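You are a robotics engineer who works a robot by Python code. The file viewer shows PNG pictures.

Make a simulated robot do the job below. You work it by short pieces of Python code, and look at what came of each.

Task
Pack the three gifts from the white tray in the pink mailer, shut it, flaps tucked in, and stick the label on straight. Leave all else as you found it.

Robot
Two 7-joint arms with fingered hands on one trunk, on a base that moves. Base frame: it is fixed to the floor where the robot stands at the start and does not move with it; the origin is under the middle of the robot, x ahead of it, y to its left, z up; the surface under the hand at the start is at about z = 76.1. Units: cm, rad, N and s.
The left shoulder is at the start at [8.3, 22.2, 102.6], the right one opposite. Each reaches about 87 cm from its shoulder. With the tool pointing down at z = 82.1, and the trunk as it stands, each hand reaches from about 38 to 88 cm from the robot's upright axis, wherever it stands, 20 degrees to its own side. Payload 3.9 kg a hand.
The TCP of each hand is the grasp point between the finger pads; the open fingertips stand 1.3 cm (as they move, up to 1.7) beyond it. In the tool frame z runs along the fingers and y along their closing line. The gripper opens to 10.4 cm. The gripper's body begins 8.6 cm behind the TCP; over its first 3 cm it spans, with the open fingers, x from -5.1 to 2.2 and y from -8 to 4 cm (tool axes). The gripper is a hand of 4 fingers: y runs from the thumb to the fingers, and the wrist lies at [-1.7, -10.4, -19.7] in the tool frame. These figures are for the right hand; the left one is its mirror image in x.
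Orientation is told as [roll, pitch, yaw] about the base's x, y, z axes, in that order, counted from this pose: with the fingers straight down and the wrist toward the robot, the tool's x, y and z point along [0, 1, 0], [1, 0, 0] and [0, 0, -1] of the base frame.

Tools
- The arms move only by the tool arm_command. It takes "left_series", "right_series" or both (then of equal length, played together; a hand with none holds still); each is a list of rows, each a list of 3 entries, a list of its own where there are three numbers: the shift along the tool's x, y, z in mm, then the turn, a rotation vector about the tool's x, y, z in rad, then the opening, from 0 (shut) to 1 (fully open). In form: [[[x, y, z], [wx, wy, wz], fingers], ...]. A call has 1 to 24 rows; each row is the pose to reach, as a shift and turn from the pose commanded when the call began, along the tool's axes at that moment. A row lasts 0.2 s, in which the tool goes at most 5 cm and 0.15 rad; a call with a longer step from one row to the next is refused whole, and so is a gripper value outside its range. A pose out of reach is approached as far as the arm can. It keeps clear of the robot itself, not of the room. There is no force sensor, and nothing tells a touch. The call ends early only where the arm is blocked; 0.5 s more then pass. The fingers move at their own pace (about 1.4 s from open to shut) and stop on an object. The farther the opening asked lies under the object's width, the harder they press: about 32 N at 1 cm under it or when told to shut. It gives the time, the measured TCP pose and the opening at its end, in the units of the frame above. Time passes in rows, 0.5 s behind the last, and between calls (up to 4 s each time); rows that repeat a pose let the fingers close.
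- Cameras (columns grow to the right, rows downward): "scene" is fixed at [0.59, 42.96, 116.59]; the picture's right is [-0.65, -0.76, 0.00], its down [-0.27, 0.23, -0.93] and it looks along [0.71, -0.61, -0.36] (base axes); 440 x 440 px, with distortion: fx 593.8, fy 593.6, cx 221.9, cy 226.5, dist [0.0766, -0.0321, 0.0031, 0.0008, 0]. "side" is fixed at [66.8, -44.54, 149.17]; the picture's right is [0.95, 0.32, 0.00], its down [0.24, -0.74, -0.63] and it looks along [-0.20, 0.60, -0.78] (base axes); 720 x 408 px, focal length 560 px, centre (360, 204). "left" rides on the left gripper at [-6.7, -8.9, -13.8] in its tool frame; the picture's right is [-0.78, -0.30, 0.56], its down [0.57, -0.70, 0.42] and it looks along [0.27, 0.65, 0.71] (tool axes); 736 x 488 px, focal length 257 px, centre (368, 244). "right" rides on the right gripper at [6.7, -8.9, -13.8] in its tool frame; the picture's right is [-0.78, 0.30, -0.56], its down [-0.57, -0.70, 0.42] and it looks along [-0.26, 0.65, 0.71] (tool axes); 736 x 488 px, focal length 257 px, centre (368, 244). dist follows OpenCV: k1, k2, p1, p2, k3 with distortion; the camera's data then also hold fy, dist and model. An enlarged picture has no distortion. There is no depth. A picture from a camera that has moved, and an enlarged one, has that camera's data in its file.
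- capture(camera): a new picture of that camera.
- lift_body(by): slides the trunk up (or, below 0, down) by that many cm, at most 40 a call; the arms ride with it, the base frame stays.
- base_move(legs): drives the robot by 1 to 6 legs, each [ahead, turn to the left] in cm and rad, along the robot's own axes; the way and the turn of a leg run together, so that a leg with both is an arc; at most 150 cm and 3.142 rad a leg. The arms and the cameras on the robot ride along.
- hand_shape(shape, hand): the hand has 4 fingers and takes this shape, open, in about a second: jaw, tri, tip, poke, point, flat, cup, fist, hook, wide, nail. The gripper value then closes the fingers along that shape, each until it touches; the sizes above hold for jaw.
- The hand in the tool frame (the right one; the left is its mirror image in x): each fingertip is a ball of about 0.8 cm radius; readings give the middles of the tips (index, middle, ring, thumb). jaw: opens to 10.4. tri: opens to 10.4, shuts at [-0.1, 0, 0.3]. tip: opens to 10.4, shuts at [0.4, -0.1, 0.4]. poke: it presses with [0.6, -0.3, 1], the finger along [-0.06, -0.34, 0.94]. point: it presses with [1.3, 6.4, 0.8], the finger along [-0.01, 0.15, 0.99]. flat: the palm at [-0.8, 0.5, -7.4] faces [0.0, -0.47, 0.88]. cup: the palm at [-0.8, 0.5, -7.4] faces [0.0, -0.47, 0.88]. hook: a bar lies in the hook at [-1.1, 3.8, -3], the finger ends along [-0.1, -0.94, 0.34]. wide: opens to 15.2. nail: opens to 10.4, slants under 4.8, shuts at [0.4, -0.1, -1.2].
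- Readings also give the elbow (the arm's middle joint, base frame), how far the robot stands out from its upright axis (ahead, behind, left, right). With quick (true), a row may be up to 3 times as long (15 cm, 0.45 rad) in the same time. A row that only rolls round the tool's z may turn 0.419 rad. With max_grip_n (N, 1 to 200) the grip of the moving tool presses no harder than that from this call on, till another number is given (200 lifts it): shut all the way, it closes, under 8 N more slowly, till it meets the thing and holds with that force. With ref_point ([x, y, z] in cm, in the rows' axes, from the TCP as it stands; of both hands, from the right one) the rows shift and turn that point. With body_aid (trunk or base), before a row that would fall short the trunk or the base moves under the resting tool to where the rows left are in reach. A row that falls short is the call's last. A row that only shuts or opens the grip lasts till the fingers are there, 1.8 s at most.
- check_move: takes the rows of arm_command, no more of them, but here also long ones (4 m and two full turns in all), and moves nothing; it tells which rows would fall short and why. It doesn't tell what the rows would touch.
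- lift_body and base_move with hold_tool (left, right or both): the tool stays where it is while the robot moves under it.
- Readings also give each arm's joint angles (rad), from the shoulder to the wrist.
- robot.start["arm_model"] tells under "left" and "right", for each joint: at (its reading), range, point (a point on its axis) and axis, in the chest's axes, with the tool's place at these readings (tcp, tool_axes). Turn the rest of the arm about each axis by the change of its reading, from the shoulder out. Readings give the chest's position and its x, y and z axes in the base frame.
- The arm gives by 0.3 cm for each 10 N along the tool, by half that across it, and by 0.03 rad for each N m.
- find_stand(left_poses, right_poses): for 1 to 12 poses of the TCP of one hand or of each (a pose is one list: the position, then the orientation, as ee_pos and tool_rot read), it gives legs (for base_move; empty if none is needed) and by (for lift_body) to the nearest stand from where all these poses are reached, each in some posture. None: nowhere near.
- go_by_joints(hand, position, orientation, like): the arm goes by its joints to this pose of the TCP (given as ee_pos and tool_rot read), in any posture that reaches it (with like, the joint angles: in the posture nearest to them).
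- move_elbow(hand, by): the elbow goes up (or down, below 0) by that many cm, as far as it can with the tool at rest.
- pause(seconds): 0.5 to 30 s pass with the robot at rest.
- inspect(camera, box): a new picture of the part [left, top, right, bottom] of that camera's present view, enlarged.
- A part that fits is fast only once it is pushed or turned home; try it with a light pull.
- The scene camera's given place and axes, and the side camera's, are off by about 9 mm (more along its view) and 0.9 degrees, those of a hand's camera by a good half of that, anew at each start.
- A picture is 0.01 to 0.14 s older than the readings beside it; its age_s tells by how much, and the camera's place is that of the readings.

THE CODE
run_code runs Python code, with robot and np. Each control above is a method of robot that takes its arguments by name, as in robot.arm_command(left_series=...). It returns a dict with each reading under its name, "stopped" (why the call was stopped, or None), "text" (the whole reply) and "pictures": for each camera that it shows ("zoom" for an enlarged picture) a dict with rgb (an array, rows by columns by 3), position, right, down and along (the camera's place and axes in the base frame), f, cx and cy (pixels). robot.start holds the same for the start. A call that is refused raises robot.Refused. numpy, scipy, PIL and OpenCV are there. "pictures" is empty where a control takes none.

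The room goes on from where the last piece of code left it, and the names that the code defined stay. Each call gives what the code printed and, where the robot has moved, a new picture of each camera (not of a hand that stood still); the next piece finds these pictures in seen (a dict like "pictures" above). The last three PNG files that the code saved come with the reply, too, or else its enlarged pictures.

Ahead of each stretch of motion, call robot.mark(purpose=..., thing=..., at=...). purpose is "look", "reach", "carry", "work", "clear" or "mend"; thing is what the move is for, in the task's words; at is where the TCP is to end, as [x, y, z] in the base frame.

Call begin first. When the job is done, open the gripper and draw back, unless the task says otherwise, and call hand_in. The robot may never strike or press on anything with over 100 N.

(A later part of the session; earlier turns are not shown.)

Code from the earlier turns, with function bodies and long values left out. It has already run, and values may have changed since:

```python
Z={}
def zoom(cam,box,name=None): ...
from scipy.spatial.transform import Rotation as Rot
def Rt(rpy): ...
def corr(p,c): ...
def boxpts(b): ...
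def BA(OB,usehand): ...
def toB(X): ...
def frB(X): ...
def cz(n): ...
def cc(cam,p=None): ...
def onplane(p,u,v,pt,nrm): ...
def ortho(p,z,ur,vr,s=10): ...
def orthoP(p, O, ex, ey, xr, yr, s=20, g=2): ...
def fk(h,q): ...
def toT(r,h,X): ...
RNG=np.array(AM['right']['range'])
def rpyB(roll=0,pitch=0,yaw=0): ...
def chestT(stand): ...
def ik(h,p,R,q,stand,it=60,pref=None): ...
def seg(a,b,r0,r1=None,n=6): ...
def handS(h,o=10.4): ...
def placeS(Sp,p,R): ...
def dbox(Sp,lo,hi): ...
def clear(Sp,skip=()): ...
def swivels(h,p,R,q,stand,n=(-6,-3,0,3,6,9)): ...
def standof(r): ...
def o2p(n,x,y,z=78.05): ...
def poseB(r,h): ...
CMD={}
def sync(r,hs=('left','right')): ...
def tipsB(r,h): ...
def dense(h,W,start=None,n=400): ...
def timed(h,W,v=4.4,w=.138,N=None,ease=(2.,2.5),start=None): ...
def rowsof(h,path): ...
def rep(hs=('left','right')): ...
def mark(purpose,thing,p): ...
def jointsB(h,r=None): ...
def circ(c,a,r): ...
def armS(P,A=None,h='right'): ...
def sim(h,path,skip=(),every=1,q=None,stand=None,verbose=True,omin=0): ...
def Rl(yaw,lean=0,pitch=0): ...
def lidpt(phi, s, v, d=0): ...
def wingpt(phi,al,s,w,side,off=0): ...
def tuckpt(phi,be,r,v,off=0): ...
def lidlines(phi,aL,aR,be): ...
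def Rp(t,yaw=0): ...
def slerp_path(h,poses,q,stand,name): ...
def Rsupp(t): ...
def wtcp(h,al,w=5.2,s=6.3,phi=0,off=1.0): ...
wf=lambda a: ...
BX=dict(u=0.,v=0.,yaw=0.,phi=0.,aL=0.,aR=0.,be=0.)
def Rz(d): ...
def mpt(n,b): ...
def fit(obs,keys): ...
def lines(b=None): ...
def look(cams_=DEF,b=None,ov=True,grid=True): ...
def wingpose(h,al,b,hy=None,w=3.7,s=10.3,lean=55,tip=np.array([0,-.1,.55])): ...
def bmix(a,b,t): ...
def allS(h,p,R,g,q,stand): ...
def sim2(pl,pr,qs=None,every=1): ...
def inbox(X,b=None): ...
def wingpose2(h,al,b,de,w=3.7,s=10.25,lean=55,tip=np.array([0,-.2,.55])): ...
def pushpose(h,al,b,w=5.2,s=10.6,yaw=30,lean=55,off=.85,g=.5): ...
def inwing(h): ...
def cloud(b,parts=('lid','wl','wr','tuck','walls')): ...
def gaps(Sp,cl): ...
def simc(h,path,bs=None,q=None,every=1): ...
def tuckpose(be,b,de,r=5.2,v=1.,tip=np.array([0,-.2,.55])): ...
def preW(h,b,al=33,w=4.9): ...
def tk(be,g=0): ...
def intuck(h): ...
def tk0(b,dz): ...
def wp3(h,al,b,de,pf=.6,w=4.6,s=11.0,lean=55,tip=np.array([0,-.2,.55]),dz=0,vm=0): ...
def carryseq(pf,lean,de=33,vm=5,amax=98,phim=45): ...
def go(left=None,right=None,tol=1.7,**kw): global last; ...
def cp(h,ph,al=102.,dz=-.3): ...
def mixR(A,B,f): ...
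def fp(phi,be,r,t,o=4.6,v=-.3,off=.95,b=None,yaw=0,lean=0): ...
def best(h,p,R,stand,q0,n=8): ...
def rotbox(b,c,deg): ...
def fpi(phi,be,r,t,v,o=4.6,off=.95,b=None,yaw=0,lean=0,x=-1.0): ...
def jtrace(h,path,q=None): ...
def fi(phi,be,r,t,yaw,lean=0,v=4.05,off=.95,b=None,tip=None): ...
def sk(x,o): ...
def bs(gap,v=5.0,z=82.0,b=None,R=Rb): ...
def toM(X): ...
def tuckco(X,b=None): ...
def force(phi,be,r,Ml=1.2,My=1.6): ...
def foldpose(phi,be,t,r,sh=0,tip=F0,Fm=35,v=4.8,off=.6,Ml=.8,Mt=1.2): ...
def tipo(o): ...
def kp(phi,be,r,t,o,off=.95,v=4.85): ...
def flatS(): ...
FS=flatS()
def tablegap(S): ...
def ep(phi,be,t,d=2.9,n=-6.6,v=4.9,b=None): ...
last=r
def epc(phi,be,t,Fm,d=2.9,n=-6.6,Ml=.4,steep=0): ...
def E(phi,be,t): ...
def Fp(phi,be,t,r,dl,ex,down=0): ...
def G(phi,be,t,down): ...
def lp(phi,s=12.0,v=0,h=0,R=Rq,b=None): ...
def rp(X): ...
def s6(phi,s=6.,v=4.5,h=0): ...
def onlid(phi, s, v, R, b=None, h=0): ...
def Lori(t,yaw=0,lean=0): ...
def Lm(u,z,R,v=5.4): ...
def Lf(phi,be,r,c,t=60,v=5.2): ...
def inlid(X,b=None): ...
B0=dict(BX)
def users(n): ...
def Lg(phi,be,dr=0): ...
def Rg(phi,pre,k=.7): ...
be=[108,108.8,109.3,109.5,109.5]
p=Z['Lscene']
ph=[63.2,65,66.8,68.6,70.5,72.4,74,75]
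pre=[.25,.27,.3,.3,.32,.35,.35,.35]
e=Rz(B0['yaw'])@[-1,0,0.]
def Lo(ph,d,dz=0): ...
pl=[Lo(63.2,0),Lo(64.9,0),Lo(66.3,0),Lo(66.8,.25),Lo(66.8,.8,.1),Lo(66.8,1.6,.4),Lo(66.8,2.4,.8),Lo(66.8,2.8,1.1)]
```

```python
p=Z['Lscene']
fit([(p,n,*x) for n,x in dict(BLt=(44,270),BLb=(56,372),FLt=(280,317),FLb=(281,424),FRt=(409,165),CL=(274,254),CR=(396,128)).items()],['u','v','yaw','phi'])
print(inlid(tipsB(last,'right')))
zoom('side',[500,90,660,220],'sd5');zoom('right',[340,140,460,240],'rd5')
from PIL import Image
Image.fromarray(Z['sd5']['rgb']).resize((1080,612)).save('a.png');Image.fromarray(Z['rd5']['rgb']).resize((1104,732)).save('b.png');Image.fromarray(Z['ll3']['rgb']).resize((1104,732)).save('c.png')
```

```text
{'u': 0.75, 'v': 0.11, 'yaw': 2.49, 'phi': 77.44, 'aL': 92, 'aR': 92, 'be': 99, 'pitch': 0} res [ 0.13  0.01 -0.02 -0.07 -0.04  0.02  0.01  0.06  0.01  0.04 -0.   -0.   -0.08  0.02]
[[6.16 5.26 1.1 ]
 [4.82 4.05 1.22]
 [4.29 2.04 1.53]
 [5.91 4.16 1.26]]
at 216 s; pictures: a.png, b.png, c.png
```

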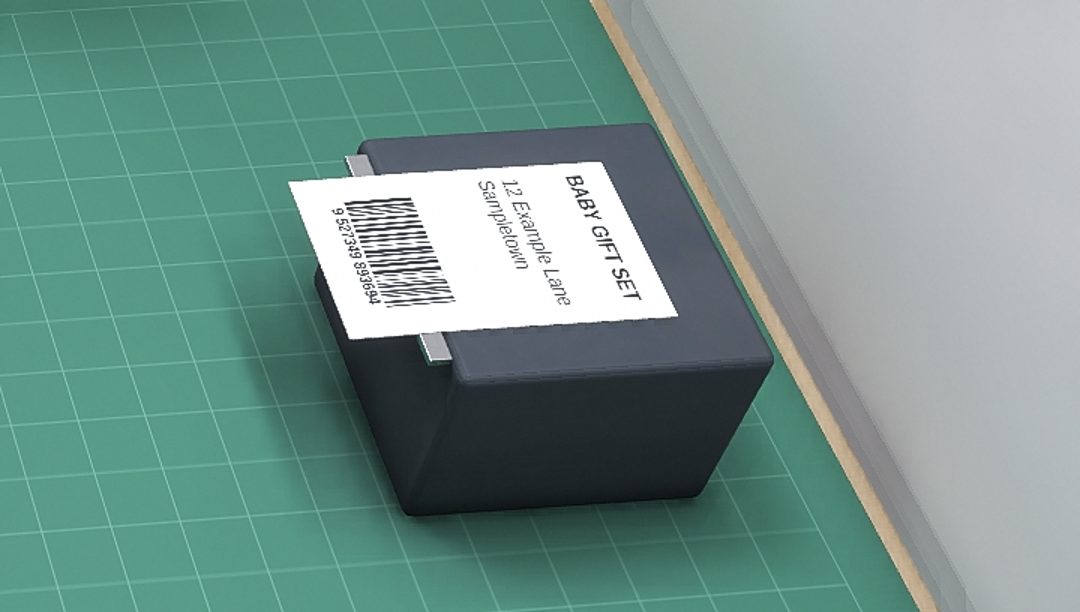

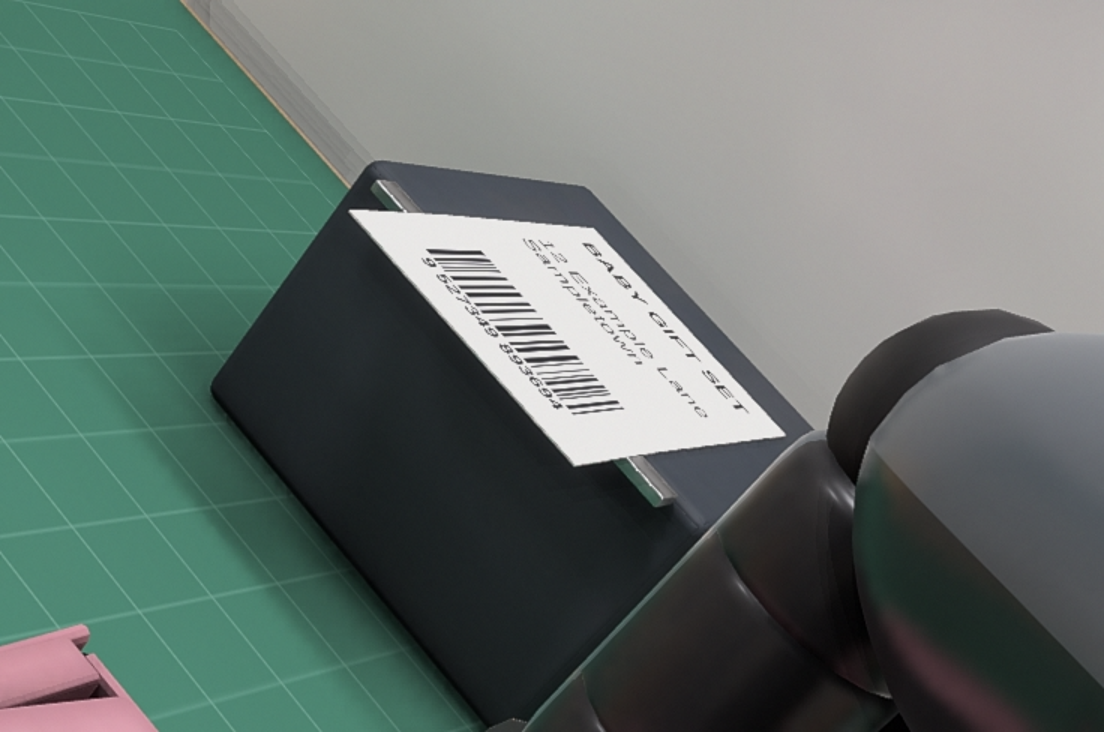

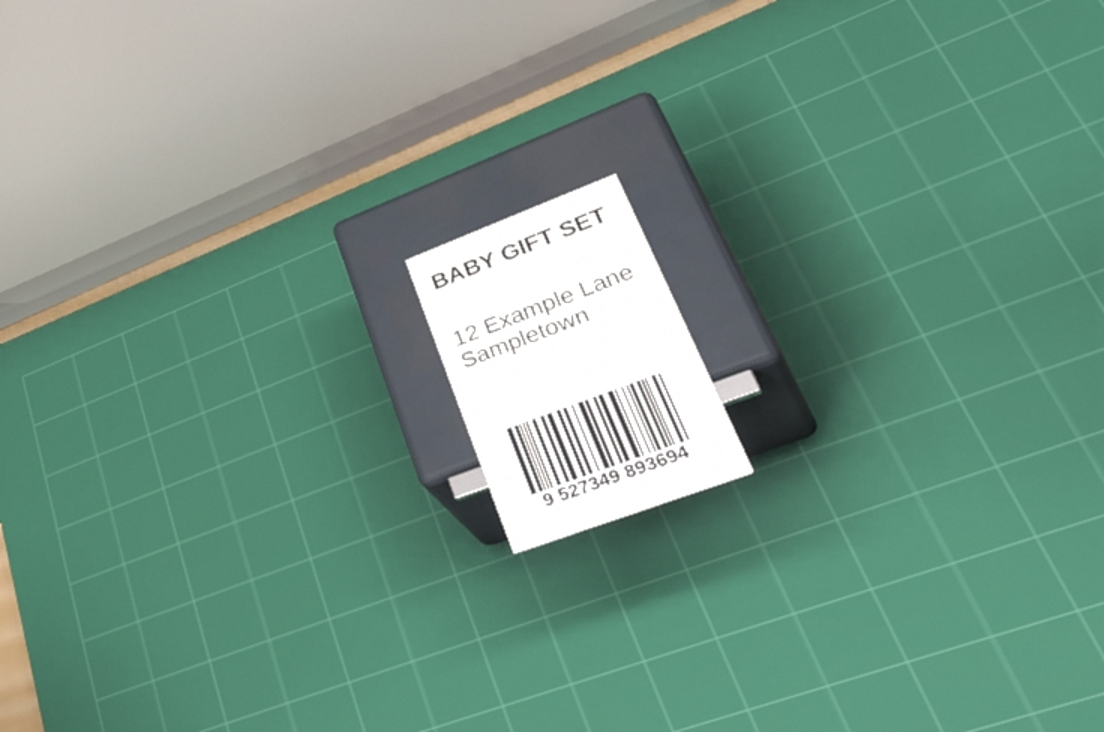

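```python
BC=dict(BX,phi=90,be=90);clC=cloud(BC)
stand=standof(last);qL=np.array(last['left_joint angles'])
print(RNG.T)
for t,yw in((60,-25),(60,-15),(50,-15),(65,-25),(55,-20),(45,-10),(45,0)):
    R=Rp(t,yw);W=[((-14,14,84),Rp(60,0),1),((-6,23,88),Rp(t,yw/2),.6),((12,23,86),R,.4),((21,20,84),R,.35),((25.9,18.15,83.4),R,.35)]
    pa=timed('left',[(np.array(a,float),b,c) for a,b,c in W]);Q,E=jtrace('left',pa)
    q,e,P,Sa,Sh=allS('left',*pa[-1],Q[-1],stand)
    print(t,yw,len(pa),'e',E.max().round(1),Q[-1],'elb',P[3].round(0),'mailer',min(gaps(Sh,clC).values()),min(gaps(Sa,clC).values()),'table',round(tablegap(Sh),1),round(tablegap(Sa),1))
print(robot.check_move(left_series=rowsof('left',[(np.array(a,float),b,c) for a,b,c in [((-14,14,84),Rp(60,0),1),((-6,23,88),Rp(60,-12),.6),((12,23,86),Rp(60,-25),.4),((25.9,18.15,83.4),Rp(60,-25),.35)]]))['text'])
```

```text
[[-1.15 -0.4  -2.57  0.03 -2.86 -2.01 -3.  ]
 [ 2.97  2.57  2.57  2.51  2.86  2.01  3.  ]]
60 -25 16 e 30.0 [ 0.3   1.04 -1.    1.48 -1.88 -0.76  3.  ] elb [-42.  32. 102.] mailer 4.2 7.3 table 2.9 0.6
60 -15 16 e 30.6 [ 0.36  1.05 -1.22  1.44 -1.69 -0.96  2.94] elb [-41.  32. 102.] mailer 1.1 9.0 table 2.9 1.6
50 -15 16 e 18.6 [ 0.66  0.97 -1.33  1.23 -1.61 -0.67  3.  ] elb [-33.  31. 104.] mailer 1.7 3.8 table 4.2 1.0
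65 -25 16 e 19.3 [ 0.63  0.62 -0.95  0.88 -2.07 -0.84  2.99] elb [-30.  24.  98.] mailer 4.1 -0.8 table 0.9 0.2
55 -20 16 e 12.4 [ 0.68  0.75 -0.91  1.06 -1.92 -0.33  2.96] elb [-29.  27. 102.] mailer 2.7 3.5 table 4.0 8.2
45 -10 16 e 8.9 [ 0.85  0.79 -1.14  0.97 -1.66 -0.26  2.96] elb [-27.  27. 105.] mailer 1.8 5.8 table 4.3 9.9
45 0 16 e 0.0 [ 0.76  0.68 -0.93  0.88 -1.75 -0.24  2.9 ] elb [-27.  25. 102.] mailer 1.4 4.7 table 4.3 8.0
left hand would fall short: row 2, 3, 4 (row 2: joint 7 at its end (1 is at the shoulder); short by 2.8 cm and 0.052 rad; another posture of the arm reaches the last pose; with body_aid the robot looks for a place from which the rows are in reach)
left fingertips at the last pose, as now bent (base frame): [[76.8, 24.6, 92.5], [77.7, 27.3, 93.1], [77.0, 30.1, 92.6], [72.8, 22.2, 90.3]]
at 219 s; pictures: scene, side
```

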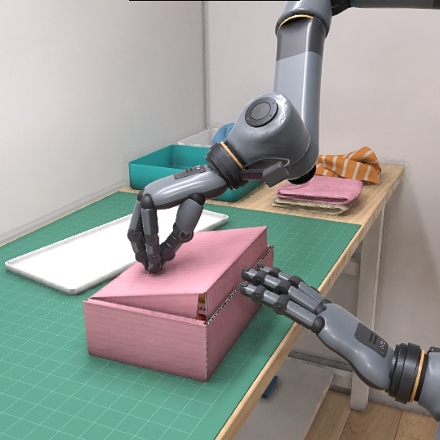

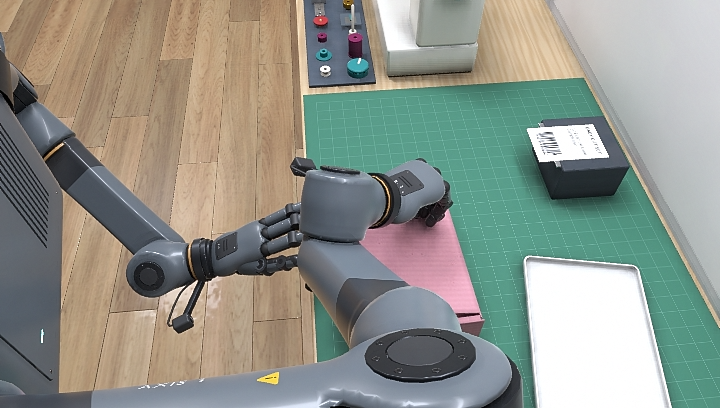

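```python
def Ry_(a): return Rot.from_euler('y',a,degrees=True).as_matrix()
def Rs_(al,ps,yaw=0): return Rz(yaw)@Ry_(al)@Rz(ps)@Rp(90,0)   # strip sloping down by al, hand swung by ps in the strip's plane
print(Rs_(30,0),Rp(60,0))
def flip(q): return np.array([*q[:4],q[4]+np.pi,-q[5],q[6]-np.pi])
qf=flip(np.array([.7,.7,-.95,.9,-1.9,-.6,3.0]))
for al,ps in((28,-25),(30,-20),(30,-25),(33,-20),(35,-15)):
    R=Rs_(al,ps,-.7);q,e,P,Sa,Sh=allS('left',np.array([25.75,18.15,83.8]),R,.3,qf,stand)
    q2,e2,P2,Sa2,Sh2=allS('left',np.array([-3.9,0,86.6]),Rs_(al,ps,2.5),0,q,stand)
    print(al,ps,'e%.1f'%e,q,'elb',P[3].round(0),'wr',P[5].round(1),'mailer',min(gaps(Sh,clC).values()),min(gaps(Sa,clC).values()),'table',round(tablegap(Sh),1),round(tablegap(Sa),1))
    print('   place e%.1f'%e2,q2,P2[3].round(0),min(gaps(Sh2,clC).values()),min(gaps(Sa2,clC).values()),round(tablegap(Sh2),1))
print('shoulder',P[0],P[1],P[2])
```

```text
[[ 0.    0.5   0.87]
 [ 1.    0.    0.  ]
 [ 0.    0.87 -0.5 ]] [[ 0.    0.5   0.87]
 [ 1.    0.    0.  ]
 [ 0.    0.87 -0.5 ]]
28 -25 e0.3 [ 0.98  0.32 -1.95  0.24  1.54  1.04  0.69] elb [-22.  15. 101.] wr [ 5.7 28.1 82.8] mailer 3.3 4.5 table 1.3 -0.4
   place e41.6 [ 0.98  0.32 -2.25  0.24  1.48  1.5   0.69] [-22.  16. 100.] 1.2 5.3 8.1
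30 -20 e0.0 [ 0.83  0.58 -1.25  0.76  1.09  0.72  0.36] elb [-25.  22. 101.] wr [ 5.1 26.7 83.7] mailer 2.0 4.0 table 2.4 2.2
   place e34.8 [ 0.67  0.58 -1.53  0.76  1.01  1.36  0.42] [-29.  22.  98.] 1.2 5.8 8.7
30 -25 e0.0 [ 0.9   0.46 -1.42  0.47  1.05  0.88  0.63] elb [-23.  19. 101.] wr [ 5.8 28.2 83.3] mailer 3.3 5.6 table 2.0 0.5
   place e42.0 [ 0.9   0.46 -1.42  0.47  0.75  0.88  0.63] [-23.  19. 101.] 1.2 5.7 8.5
33 -20 e0.0 [ 0.83  0.62 -1.23  0.84  1.11  0.64  0.34] elb [-25.  23. 102.] wr [ 5.2 26.7 84.8] mailer 2.1 4.0 table 3.5 3.4
   place e36.6 [ 0.83  0.62 -1.23  0.84  1.11  0.64  0.34] [-25.  23. 102.] 1.2 4.0 8.7
35 -15 e0.0 [ 0.76  0.66 -1.07  1.01  1.23  0.47  0.06] elb [-27.  25. 101.] wr [ 4.6 25.1 85.9] mailer 1.1 2.9 table 4.6 5.3
   place e36.5 [ 0.76  0.66 -1.07  1.01  1.23  0.47  0.06] [-27.  25. 101.] 1.2 2.9 8.7
shoulder [-44.44   0.71 116.95] [-44.39   7.64 117.49] [-39.82  13.31 112.78]
at 219 s; pictures: none, as the robot has not moved
```

```python
AL,PS=32,-22
RLb=Rs_(AL,PS,-.7)
def fkB(h,q):
    t,Rc=chestT(stand);x,Rx,P,A=fk(h,q);return x@Rc.T+t,Rc@Rx,P@Rc.T+t,A@Rc.T
def jl(qa,qb,N=10,g=1):
    for f in np.linspace(0,1,N+1):
        q=qa+(qb-qa)*f;p,R,P,A=fkB('left',q);Sh=placeS(handS('left',10.4*g),p,R);Sa=armS(P,A,'left')
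        print('%.1f'%f,p.round(1),'z',R[:,2].round(2),'y',R[:,1].round(2),'mailer',min(gaps(Sh,clC).values()),min(gaps(Sa,clC).values()),'table',round(tablegap(Sh),1),round(tablegap(Sa),1),'vmin',(Sh[:,1]-Sh[:,3]).min().round(1))
S0=(np.array([-15,16,90.]),Rp(56,8),1)
pa=timed('left',[(np.array([-14.5,9,82.]),Rp(59,4),1),S0]);Q,E=jtrace('left',pa);print(len(pa),E.max(),Q[-1])
for c,q in zip(pa,Q): S=placeS(FS,c[0],c[1]);print(c[0],min(gaps(S,cloud(BX)).values()),round(tablegap(S),1),q)
G0=(np.array([16,23,90.]),Rs_(36,-20),1)
qG,e,P=ik('left',G0[0],G0[1],np.array([.83,.62,-1.23,.84,1.11,.64,.34]),stand,80);print(qG,e,P[3])
jl(Q[-1],qG)
```

```text
7 0.005638686066621339 [-0.62  1.37 -0.52  2.25 -1.58 -1.01  2.43]
[-13.44   4.14  77.81] 1.8 6.7 [-0.32  0.83 -0.89  1.81 -1.98 -1.    2.44]
[-14.01   6.3   79.55] 2.9 8.4 [-0.36  0.91 -0.85  1.89 -1.94 -0.99  2.45]
[-14.51   9.07  82.06] 4.8 10.8 [-0.41  1.03 -0.78  1.99 -1.87 -0.98  2.45]
[-14.77  11.68  84.77] 7.3 13.3 [-0.47  1.14 -0.71  2.08 -1.79 -0.98  2.44]
[-14.95  14.15  87.62] 9.9 15.9 [-0.54  1.26 -0.61  2.18 -1.68 -0.99  2.44]
[-15.    15.55  89.4 ] 11.2 17.6 [-0.6   1.34 -0.55  2.24 -1.61 -1.    2.43]
[-15.  16.  90.] 11.6 18.1 [-0.62  1.37 -0.52  2.25 -1.58 -1.01  2.43]
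[ 0.51  1.09 -0.89  1.57  1.29  0.39  0.08] 0.007459702625364729 [-37.29  33.07 105.24]
0.0 [-15.  16.  90.] z [ 0.82  0.12 -0.56] y [0.55 0.08 0.83] mailer 10.0 26.4 table 9.2 23.2 vmin 4.7
0.1 [-12.5  19.8  85.1] z [ 0.67  0.2  -0.71] y [0.72 0.08 0.69] mailer 7.9 23.0 table 4.9 20.5 vmin 7.3
0.2 [-10.6  22.3  80.9] z [ 0.51  0.22 -0.83] y [0.84 0.08 0.54] mailer 7.7 19.9 table 1.9 17.7 vmin 9.6
0.3 [-8.8 23.4 77.7] z [ 0.38  0.17 -0.91] y [0.92 0.05 0.4 ] mailer 7.9 17.4 table 0.2 15.0 vmin 11.6
0.4 [-6.8 23.3 75.8] z [ 0.3   0.08 -0.95] y [ 0.95 -0.    0.3 ] mailer 8.0 15.9 table -1.1 12.4 vmin 13.3
0.5 [-4.1 22.6 75.2] z [ 0.27 -0.03 -0.96] y [ 0.96 -0.08  0.27] mailer 7.3 14.9 table -1.1 10.2 vmin 14.9
0.6 [-0.8 21.5 76.1] z [ 0.29 -0.15 -0.94] y [ 0.94 -0.14  0.31] mailer 5.8 13.3 table -1.1 8.7 vmin 16.4
0.7 [ 3.  20.7 78.2] z [ 0.37 -0.26 -0.89] y [ 0.89 -0.17  0.42] mailer 4.6 11.8 table -0.9 8.2 vmin 17.6
0.8 [ 7.3 20.5 81.5] z [ 0.48 -0.34 -0.81] y [ 0.82 -0.16  0.56] mailer 5.8 11.0 table 0.9 8.9 vmin 17.4
0.9 [11.8 21.2 85.6] z [ 0.62 -0.38 -0.69] y [ 0.71 -0.09  0.69] mailer 7.8 11.1 table 4.2 10.5 vmin 18.5
1.0 [16. 23. 90.] z [ 0.76 -0.34 -0.55] y [ 0.59 -0.    0.81] mailer 10.1 11.9 table 7.9 11.5 vmin 19.5
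at 219 s; pictures: none, as the robot has not moved
```

```python
def evalflip(S,G,show=False):
    W=[(np.array([-14,10,83.]),Rp(58,3),1),(np.array([-9,19,92.]),mixR(Rp(58,3),S[1],.6),1),S]
    pa=timed('left',W);Q,E=jtrace('left',pa);qa=Q[-1]
    qb,e,P=ik('left',G[0],G[1],np.array([*qa[:4],1.2,.4,.1]),stand,80)
    ps=np.array([fkB('left',qa+(qb-qa)*f)[0] for f in np.linspace(0,1,11)])
    d=G[0]-S[0];dev=np.linalg.norm(np.cross(ps-S[0],d/np.linalg.norm(d)),axis=1).max()
    print(S[0],'E%.1f'%E.max(),'j7max %.2f'%Q[:,6].max(),qa,'|',qb,'e%.1f'%e,'zmin %.1f dev %.1f'%(ps[:,2].min(),dev))
    if show: jl(qa,qb)
    return pa,qa,qb
G0=(np.array([16,22.5,88.]),Rs_(40,-20),1)
for pS in([0,21,96],[5,22,96],[5,22,93]):
    for t,yw in((40,5),(35,5),(35,-5),(30,0),(25,0)):
        print(t,yw,end=' ');evalflip((np.array(pS,float),Rp(t,yw),1),G0)
```

```text
40 5 [ 0. 21. 96.] E0.0 j7max 2.46 [-0.07  1.54 -0.52  2.21 -0.64 -0.61  2.01] | [ 0.44  1.01 -0.78  1.55  1.16  0.26  0.14] e0.0 zmin 87.0 dev 5.4
35 5 [ 0. 21. 96.] E0.0 j7max 2.46 [ 0.    1.6  -0.57  2.25 -0.44 -0.61  1.91] | [ 0.44  1.01 -0.79  1.55  1.17  0.26  0.13] e0.0 zmin 87.7 dev 4.6
35 -5 [ 0. 21. 96.] E0.0 j7max 2.68 [-0.02  1.69 -0.51  2.12 -0.79 -0.32  2.29] | [ 0.43  1.   -0.77  1.54  1.14  0.26  0.15] e0.0 zmin 88.0 dev 4.1
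30 0 [ 0. 21. 96.] E0.0 j7max 2.46 [ 0.09  1.71 -0.62  2.24 -0.34 -0.46  1.9 ] | [ 0.45  1.02 -0.8   1.55  1.19  0.27  0.12] e0.0 zmin 88.0 dev 3.1
25 0 [ 0. 21. 96.] E0.0 j7max 2.63 [-0.72  2.24  0.15  2.11 -0.59 -0.41  2.63] | [-0.72  2.28  0.09  1.91  1.2   0.68  0.8 ] e31.1 zmin 92.5 dev 8.2
40 5 [ 5. 22. 96.] E0.0 j7max 2.46 [ 0.18  1.42 -0.68  2.08 -0.52 -0.57  1.88] | [ 0.46  1.03 -0.82  1.55  1.22  0.28  0.1 ] e0.0 zmin 87.5 dev 4.3
35 5 [ 5. 22. 96.] E0.0 j7max 2.46 [ 0.26  1.48 -0.74  2.12 -0.31 -0.58  1.75] | [ 0.48  1.04 -0.84  1.56  1.26  0.29  0.08] e0.0 zmin 87.9 dev 4.1
35 -5 [ 5. 22. 96.] E0.0 j7max 2.66 [ 0.32  1.57 -0.79  2.   -0.61 -0.29  2.08] | [ 0.49  1.05 -0.87  1.56  1.29  0.3   0.07] e0.0 zmin 88.0 dev 1.8
30 0 [ 5. 22. 96.] E0.0 j7max 2.46 [ 0.39  1.57 -0.84  2.11 -0.15 -0.46  1.69] | [ 0.52  1.07 -0.9   1.56  1.33  0.32  0.05] e0.0 zmin 88.0 dev 2.9
25 0 [ 5. 22. 96.] E0.0 j7max 2.46 [ 0.47  1.58 -0.88  2.15  0.13 -0.5   1.47] | [ 0.54  1.09 -0.94  1.57  1.37  0.34  0.03] e0.0 zmin 88.0 dev 3.0
40 5 [ 5. 22. 93.] E0.0 j7max 2.46 [ 0.15  1.34 -0.69  2.01 -0.63 -0.55  1.91] | [ 0.46  1.02 -0.81  1.55  1.21  0.27  0.11] e0.0 zmin 86.2 dev 4.7
35 5 [ 5. 22. 93.] E0.0 j7max 2.46 [ 0.23  1.4  -0.75  2.06 -0.41 -0.57  1.78] | [ 0.47  1.04 -0.83  1.56  1.25  0.29  0.09] e0.0 zmin 86.6 dev 4.5
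35 -5 [ 5. 22. 93.] E0.0 j7max 2.63 [ 0.28  1.49 -0.78  1.94 -0.72 -0.28  2.12] | [ 0.48  1.04 -0.85  1.56  1.26  0.29  0.08] e0.0 zmin 88.0 dev 1.9
30 0 [ 5. 22. 93.] E0.0 j7max 2.46 [ 0.36  1.5  -0.87  2.05 -0.27 -0.45  1.74] | [ 0.51  1.07 -0.89  1.56  1.32  0.31  0.05] e0.0 zmin 87.8 dev 3.3
25 0 [ 5. 22. 93.] E0.0 j7max 2.46 [ 0.46  1.53 -0.93  2.09 -0.01 -0.48  1.55] | [ 0.54  1.09 -0.94  1.57  1.38  0.34  0.03] e0.0 zmin 88.0 dev 3.5
at 219 s; pictures: none, as the robot has not moved
```

```python
Rn=CMD['right'][1].copy();B1=dict(BX)
print('now',CMD['right'][0],onlid(77.44,4.82,4.05,Rn,B1,0))
pr=[(onlid(a,4.82,4.05,Rn,B1,h),Rn,0) for a,h in((78.5,-.15),(80.7,-.25),(83.3,-.3),(86,-.35),(88.3,-.4),(89.7,-.5),(90,-.6))]
print([c[0] for c in pr])
S0=(np.array([0,21.5,96.]),Rp(35,0),1)
pl=timed('left',[(np.array([-15,13,80.5]),Rp(58,2),1),(np.array([-11,21,89.5]),Rp(47,2),1),S0]);print(len(pl))
Q,E=jtrace('left',pl);QR,ER=jtrace('right',pr+[pr[-1]]*(len(pl)-len(pr)))
for k,c in enumerate(pl):
    cr=pr[min(k,len(pr)-1)];q,e,P,Sa,Sh=allS('right',*cr,QR[k],stand);SR=np.vstack([Sa,Sh]);q2,e2,P2,Sa2,_=allS('left',*c,Q[k],stand);S=placeS(FS,c[0],c[1]);SL=np.vstack([S,Sa2])
    d=np.linalg.norm(SL[:,None,:3]-SR[None,:,:3],axis=2)-SL[:,None,3]-SR[None,:,3]
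    print(c[0],'gapR %.1f'%d.min(),min(gaps(S,cloud(BX)).values()),round(tablegap(S),1),Q[k],'%.1f'%E[k],P2[3].round(0))
print(robot.check_move(left_series=rowsof('left',pl))['text'])
```

```text
now [ 2.61  4.62 86.09] [ 2.85  4.83 86.44]
[array([ 2.78,  4.82, 86.19]), array([ 2.68,  4.82, 85.88]), array([ 2.6 ,  4.81, 85.6 ]), array([ 2.53,  4.81, 85.32]), array([ 2.49,  4.81, 85.08]), array([ 2.47,  4.81, 84.87]), array([ 2.47,  4.81, 84.74])]
11
[-13.57   4.38  77.4 ] gapR 8.2 1.9 6.4 [-0.32  0.83 -0.89  1.79 -1.98 -1.    2.46] 0.0 [-57.  25.  97.]
[-14.37   7.3   78.08] gapR 7.6 2.6 7.5 [-0.34  0.93 -0.86  1.83 -1.96 -1.01  2.51] 0.0 [-57.  27.  99.]
[-14.93  11.12  79.53] gapR 7.7 3.6 9.0 [-0.38  1.07 -0.8   1.9  -1.91 -1.01  2.58] 0.0 [-57.  30. 102.]
[-14.84  14.68  81.62] gapR 8.7 5.2 10.7 [-0.41  1.21 -0.73  1.96 -1.84 -0.99  2.63] 0.0 [-57.  32. 106.]
[-13.92  17.67  84.31] gapR 8.9 7.5 12.8 [-0.45  1.37 -0.64  2.05 -1.71 -0.94  2.66] 0.0 [-57.  34. 110.]
[-12.44  20.08  87.31] gapR 9.8 9.0 15.3 [-0.5   1.55 -0.53  2.13 -1.54 -0.89  2.67] 0.0 [-55.  35. 115.]
[-10.1   21.12  90.49] gapR 10.4 11.0 18.0 [-0.53  1.73 -0.41  2.2  -1.32 -0.82  2.67] 0.0 [-53.  36. 120.]
[-6.77 21.36 92.93] gapR 10.9 12.3 20.3 [-0.46  1.81 -0.34  2.22 -1.12 -0.7   2.61] 0.0 [-51.  36. 122.]
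[-3.08 21.47 94.78] gapR 9.7 13.9 22.6 [-0.27  1.73 -0.38  2.2  -0.88 -0.52  2.38] 0.0 [-51.  36. 120.]
[-0.78 21.5  95.71] gapR 9.4 15.0 23.8 [-0.08  1.69 -0.5   2.19 -0.68 -0.46  2.18] 0.0 [-50.  36. 119.]
[ 0.  21.5 96. ] gapR 9.3 15.4 24.2 [-0.01  1.68 -0.55  2.18 -0.61 -0.45  2.12] 0.0 [-49.  36. 119.]
every row is in reach
left fingertips at the last pose, as now bent (base frame): [[55.7, 19.7, 103.1], [55.5, 22.6, 103.3], [53.6, 24.8, 103.2], [52.6, 15.6, 102.8]]
at 221 s; pictures: scene, side
```

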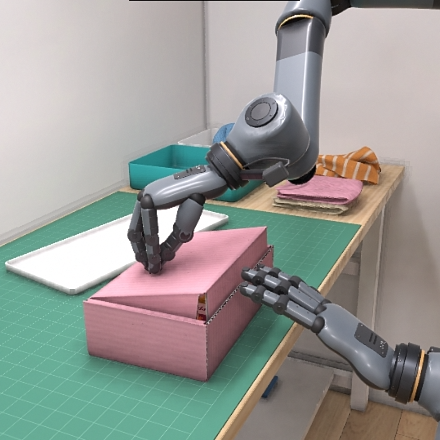

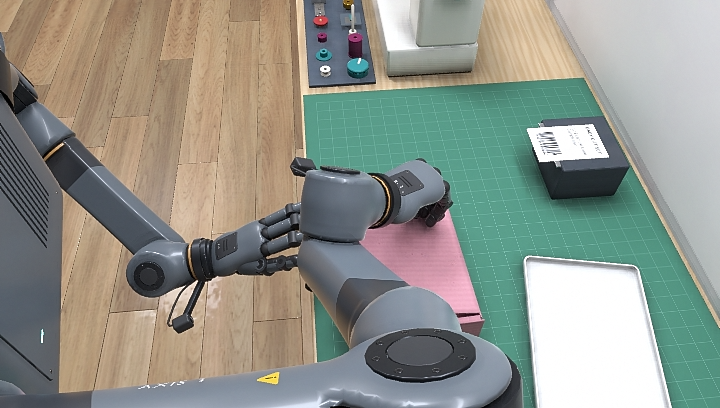

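```python
print('scene cam',toB([0.59,42.96,116.59]))
pr=[(onlid(a,4.82,3.87,Rn,B1,h)+[-.1,0,0],Rn,0) for a,h in((78.5,-.38),(80.7,-.4),(83.3,-.42),(86,-.45),(88.3,-.5),(89.7,-.6),(90,-.7))]
mark('work','mailer lid',pr[-1][0])
go(left=pl,right=pr)
BX['phi']=90;BX['be']=90
look((('scene',[60,160,290,390]),('right',[60,200,400,480]),('left',None)))
```

```text
scene cam [-33.8   63.99 116.59]
t 223.5 left tcp [ 0.04 21.73 95.71] err [ 0.04  0.23 -0.29] [ 0.23  0.05 -0.  ] open 9.61 q [-0.003, 1.667, -0.565, 2.169, -0.628, -0.45, 2.119] elbow [-49.32  36.47 118.23]
  tipsT [[-1.63, 9.48, -2.5], [1.16, 10.51, -1.89], [3.88, 9.7, -2.33], [-4.18, 5.55, -4.72]] 
  tipsB [[6.38, 20.06, 103.18], [7.57, 22.85, 103.28], [6.66, 25.57, 103.19], [1.89, 17.52, 102.74]]
t 223.5 right tcp [ 2.74  4.75 85.04] err [0.37 0.12 0.4 ] [ 0.19 -0.38  0.12] open 0.0 q [1.574, 0.581, -2.012, 1.888, 0.206, -0.937, 2.128] elbow [ -5.67 -34.82 119.8 ]
  tipsT [[0.71, 0.04, 0.44], [-1.02, 0.76, 0.6], [-3.04, 0.39, 0.17], [-0.47, -0.13, 0.23]] 
  tipsB [[2.48, 5.45, 84.67], [4.02, 4.37, 84.6], [4.71, 2.4, 84.79], [2.93, 4.33, 84.76]]
  stand [-48.05 -15.71   0.2  117.19]
at 223 s; pictures: scene, right, left, side, a.png, b.png, c.png
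```

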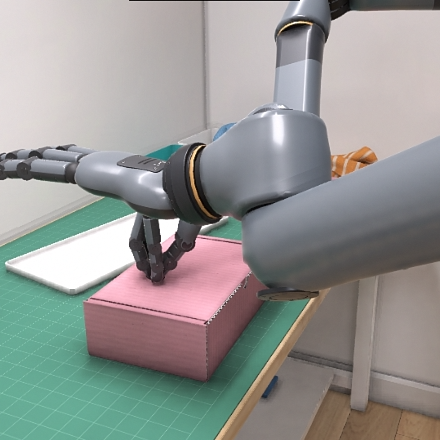

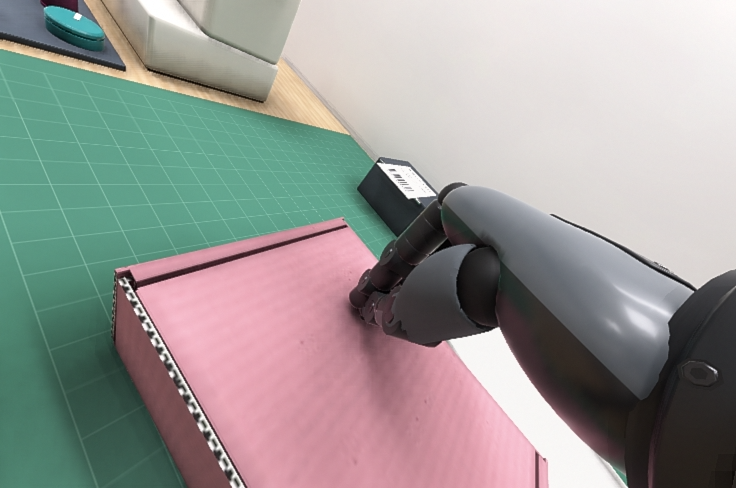

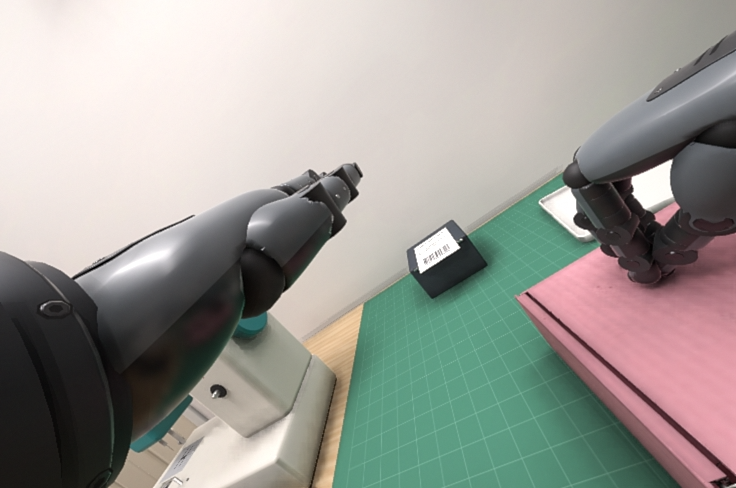

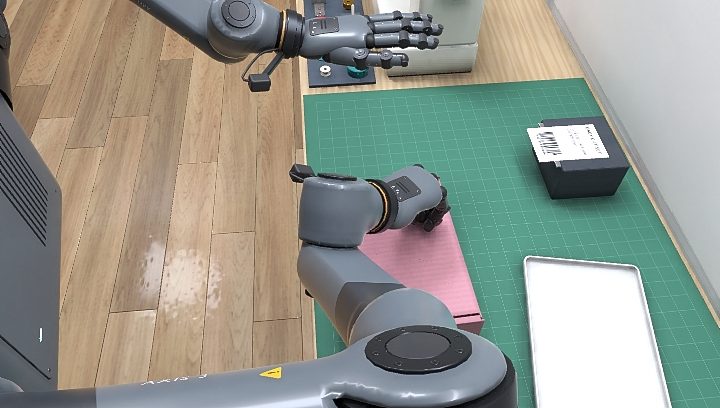

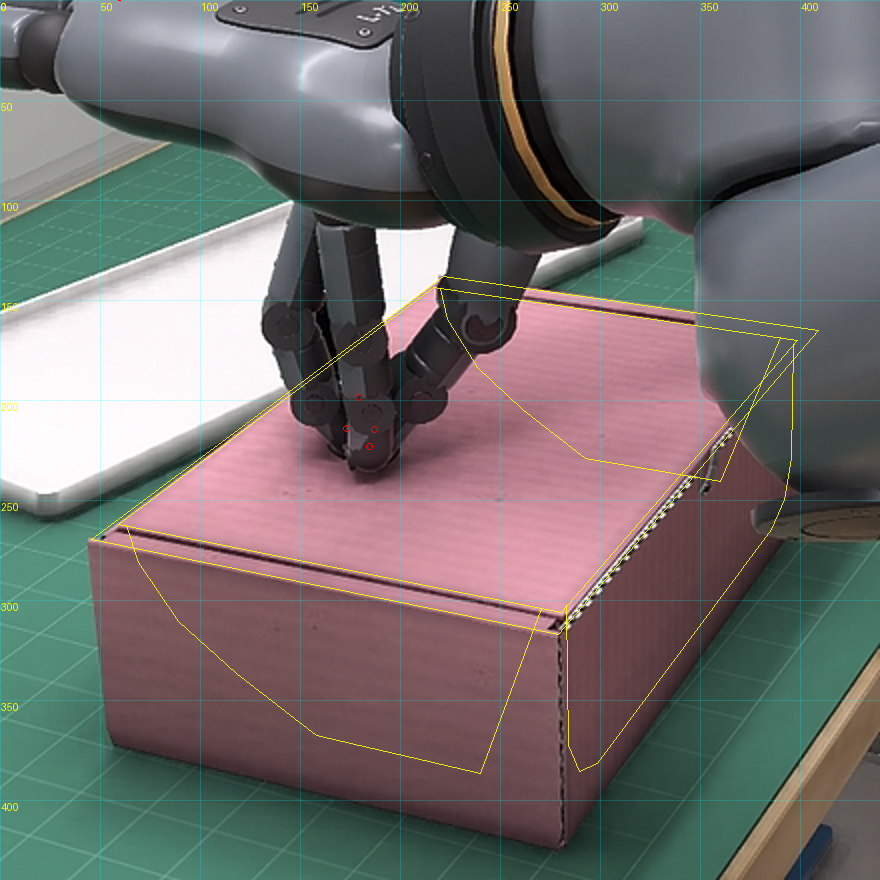

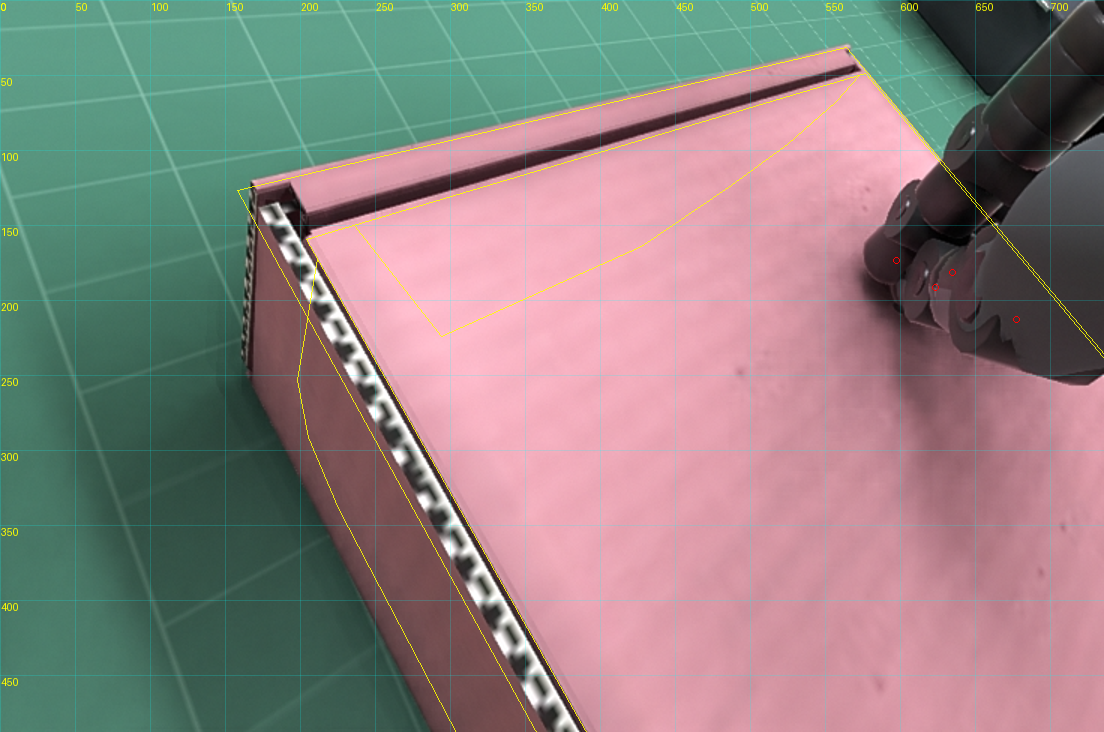

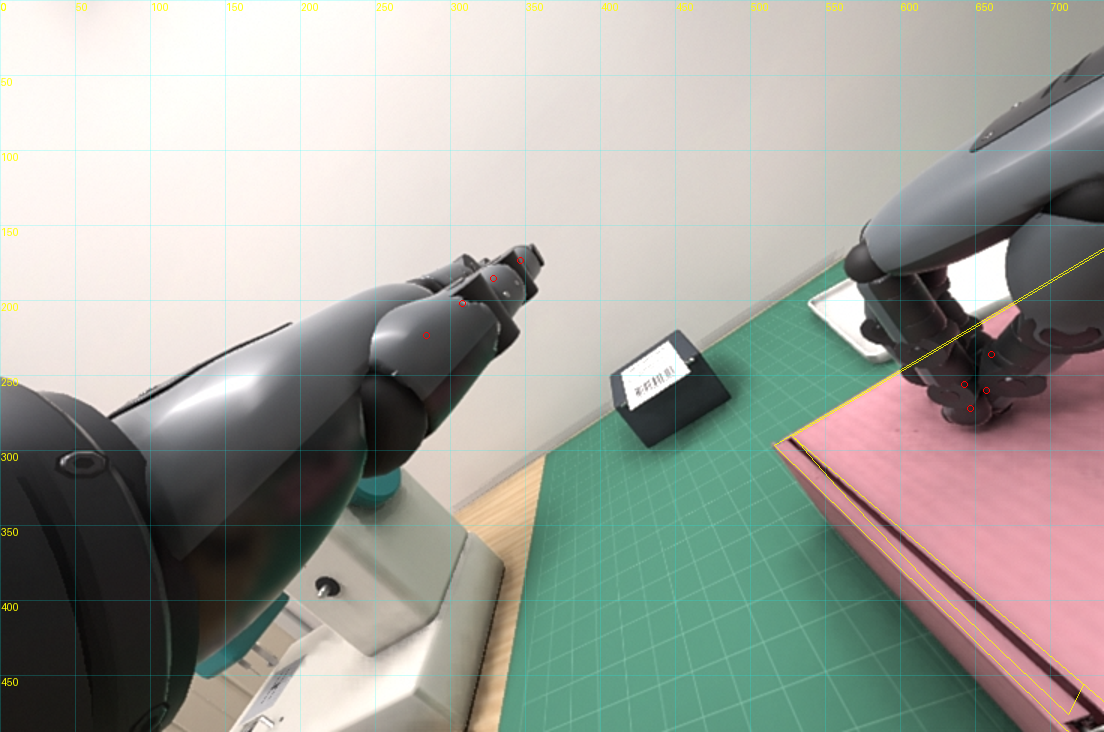

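```python
Rw=Rl(42,10,-3)
pr=timed('right',[(CMD['right'][0]+[0.1,-.3,2.6],mixR(Rn,Rw,.15),0),(np.array([6,-7,92.]),Rw,0)])
Q,E=jtrace('right',pr);print(len(pr),E.max(),Q[-1])
mark('clear','mailer lid',pr[-1][0])
go(right=pr)
mark('reach','label',[25.7,18.15,83.8])
last=robot.hand_shape(shape='jaw',hand='left');CMD['left'][2]=1;rep(['left'])
look((('scene',[60,160,290,390]),('right',None),('side',[300,180,520,350])))
```

```text
6 0.005484856328299398 [ 1.86  1.04 -2.2   2.07  0.57 -0.32  1.7 ]
t 225.2 right tcp [ 6.12 -6.97 91.76] err [ 0.12  0.03 -0.24] [-0.07  0.12 -0.23] open 0.0 q [1.866, 1.033, -2.204, 2.059, 0.576, -0.314, 1.709] elbow [ -9.91 -45.52 129.6 ]
  tipsT [[0.8, 0.14, 0.26], [-1.08, 0.74, 0.57], [-3.04, 0.39, 0.17], [-0.38, -0.3, 0.28]] 
  tipsB [[5.68, -6.25, 91.65], [7.35, -7.17, 91.05], [8.42, -8.9, 91.08], [6.13, -7.4, 91.4]]
  stand [-47.98 -15.72   0.2  116.88]
t 226.1 left tcp [ 0.26 21.67 95.56] err [ 0.26  0.17 -0.44] [ 0.24  0.11 -0.06] open 9.51 q [-0.005, 1.67, -0.56, 2.169, -0.63, -0.449, 2.122] elbow [-48.93  36.24 118.31]
  tipsT [[-1.2, 6.02, 0.19], [1.09, 6.19, 0.33], [3.42, 6.45, -0.21], [-0.89, -5.27, 0.23]] 
  tipsB [[5.3, 20.45, 98.84], [5.53, 22.74, 98.83], [5.43, 25.07, 99.44], [-3.93, 20.8, 92.35]]
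  stand [-47.97 -15.73   0.2  116.88]
at 228 s; pictures: scene, right, side, a.png, b.png, c.png
```

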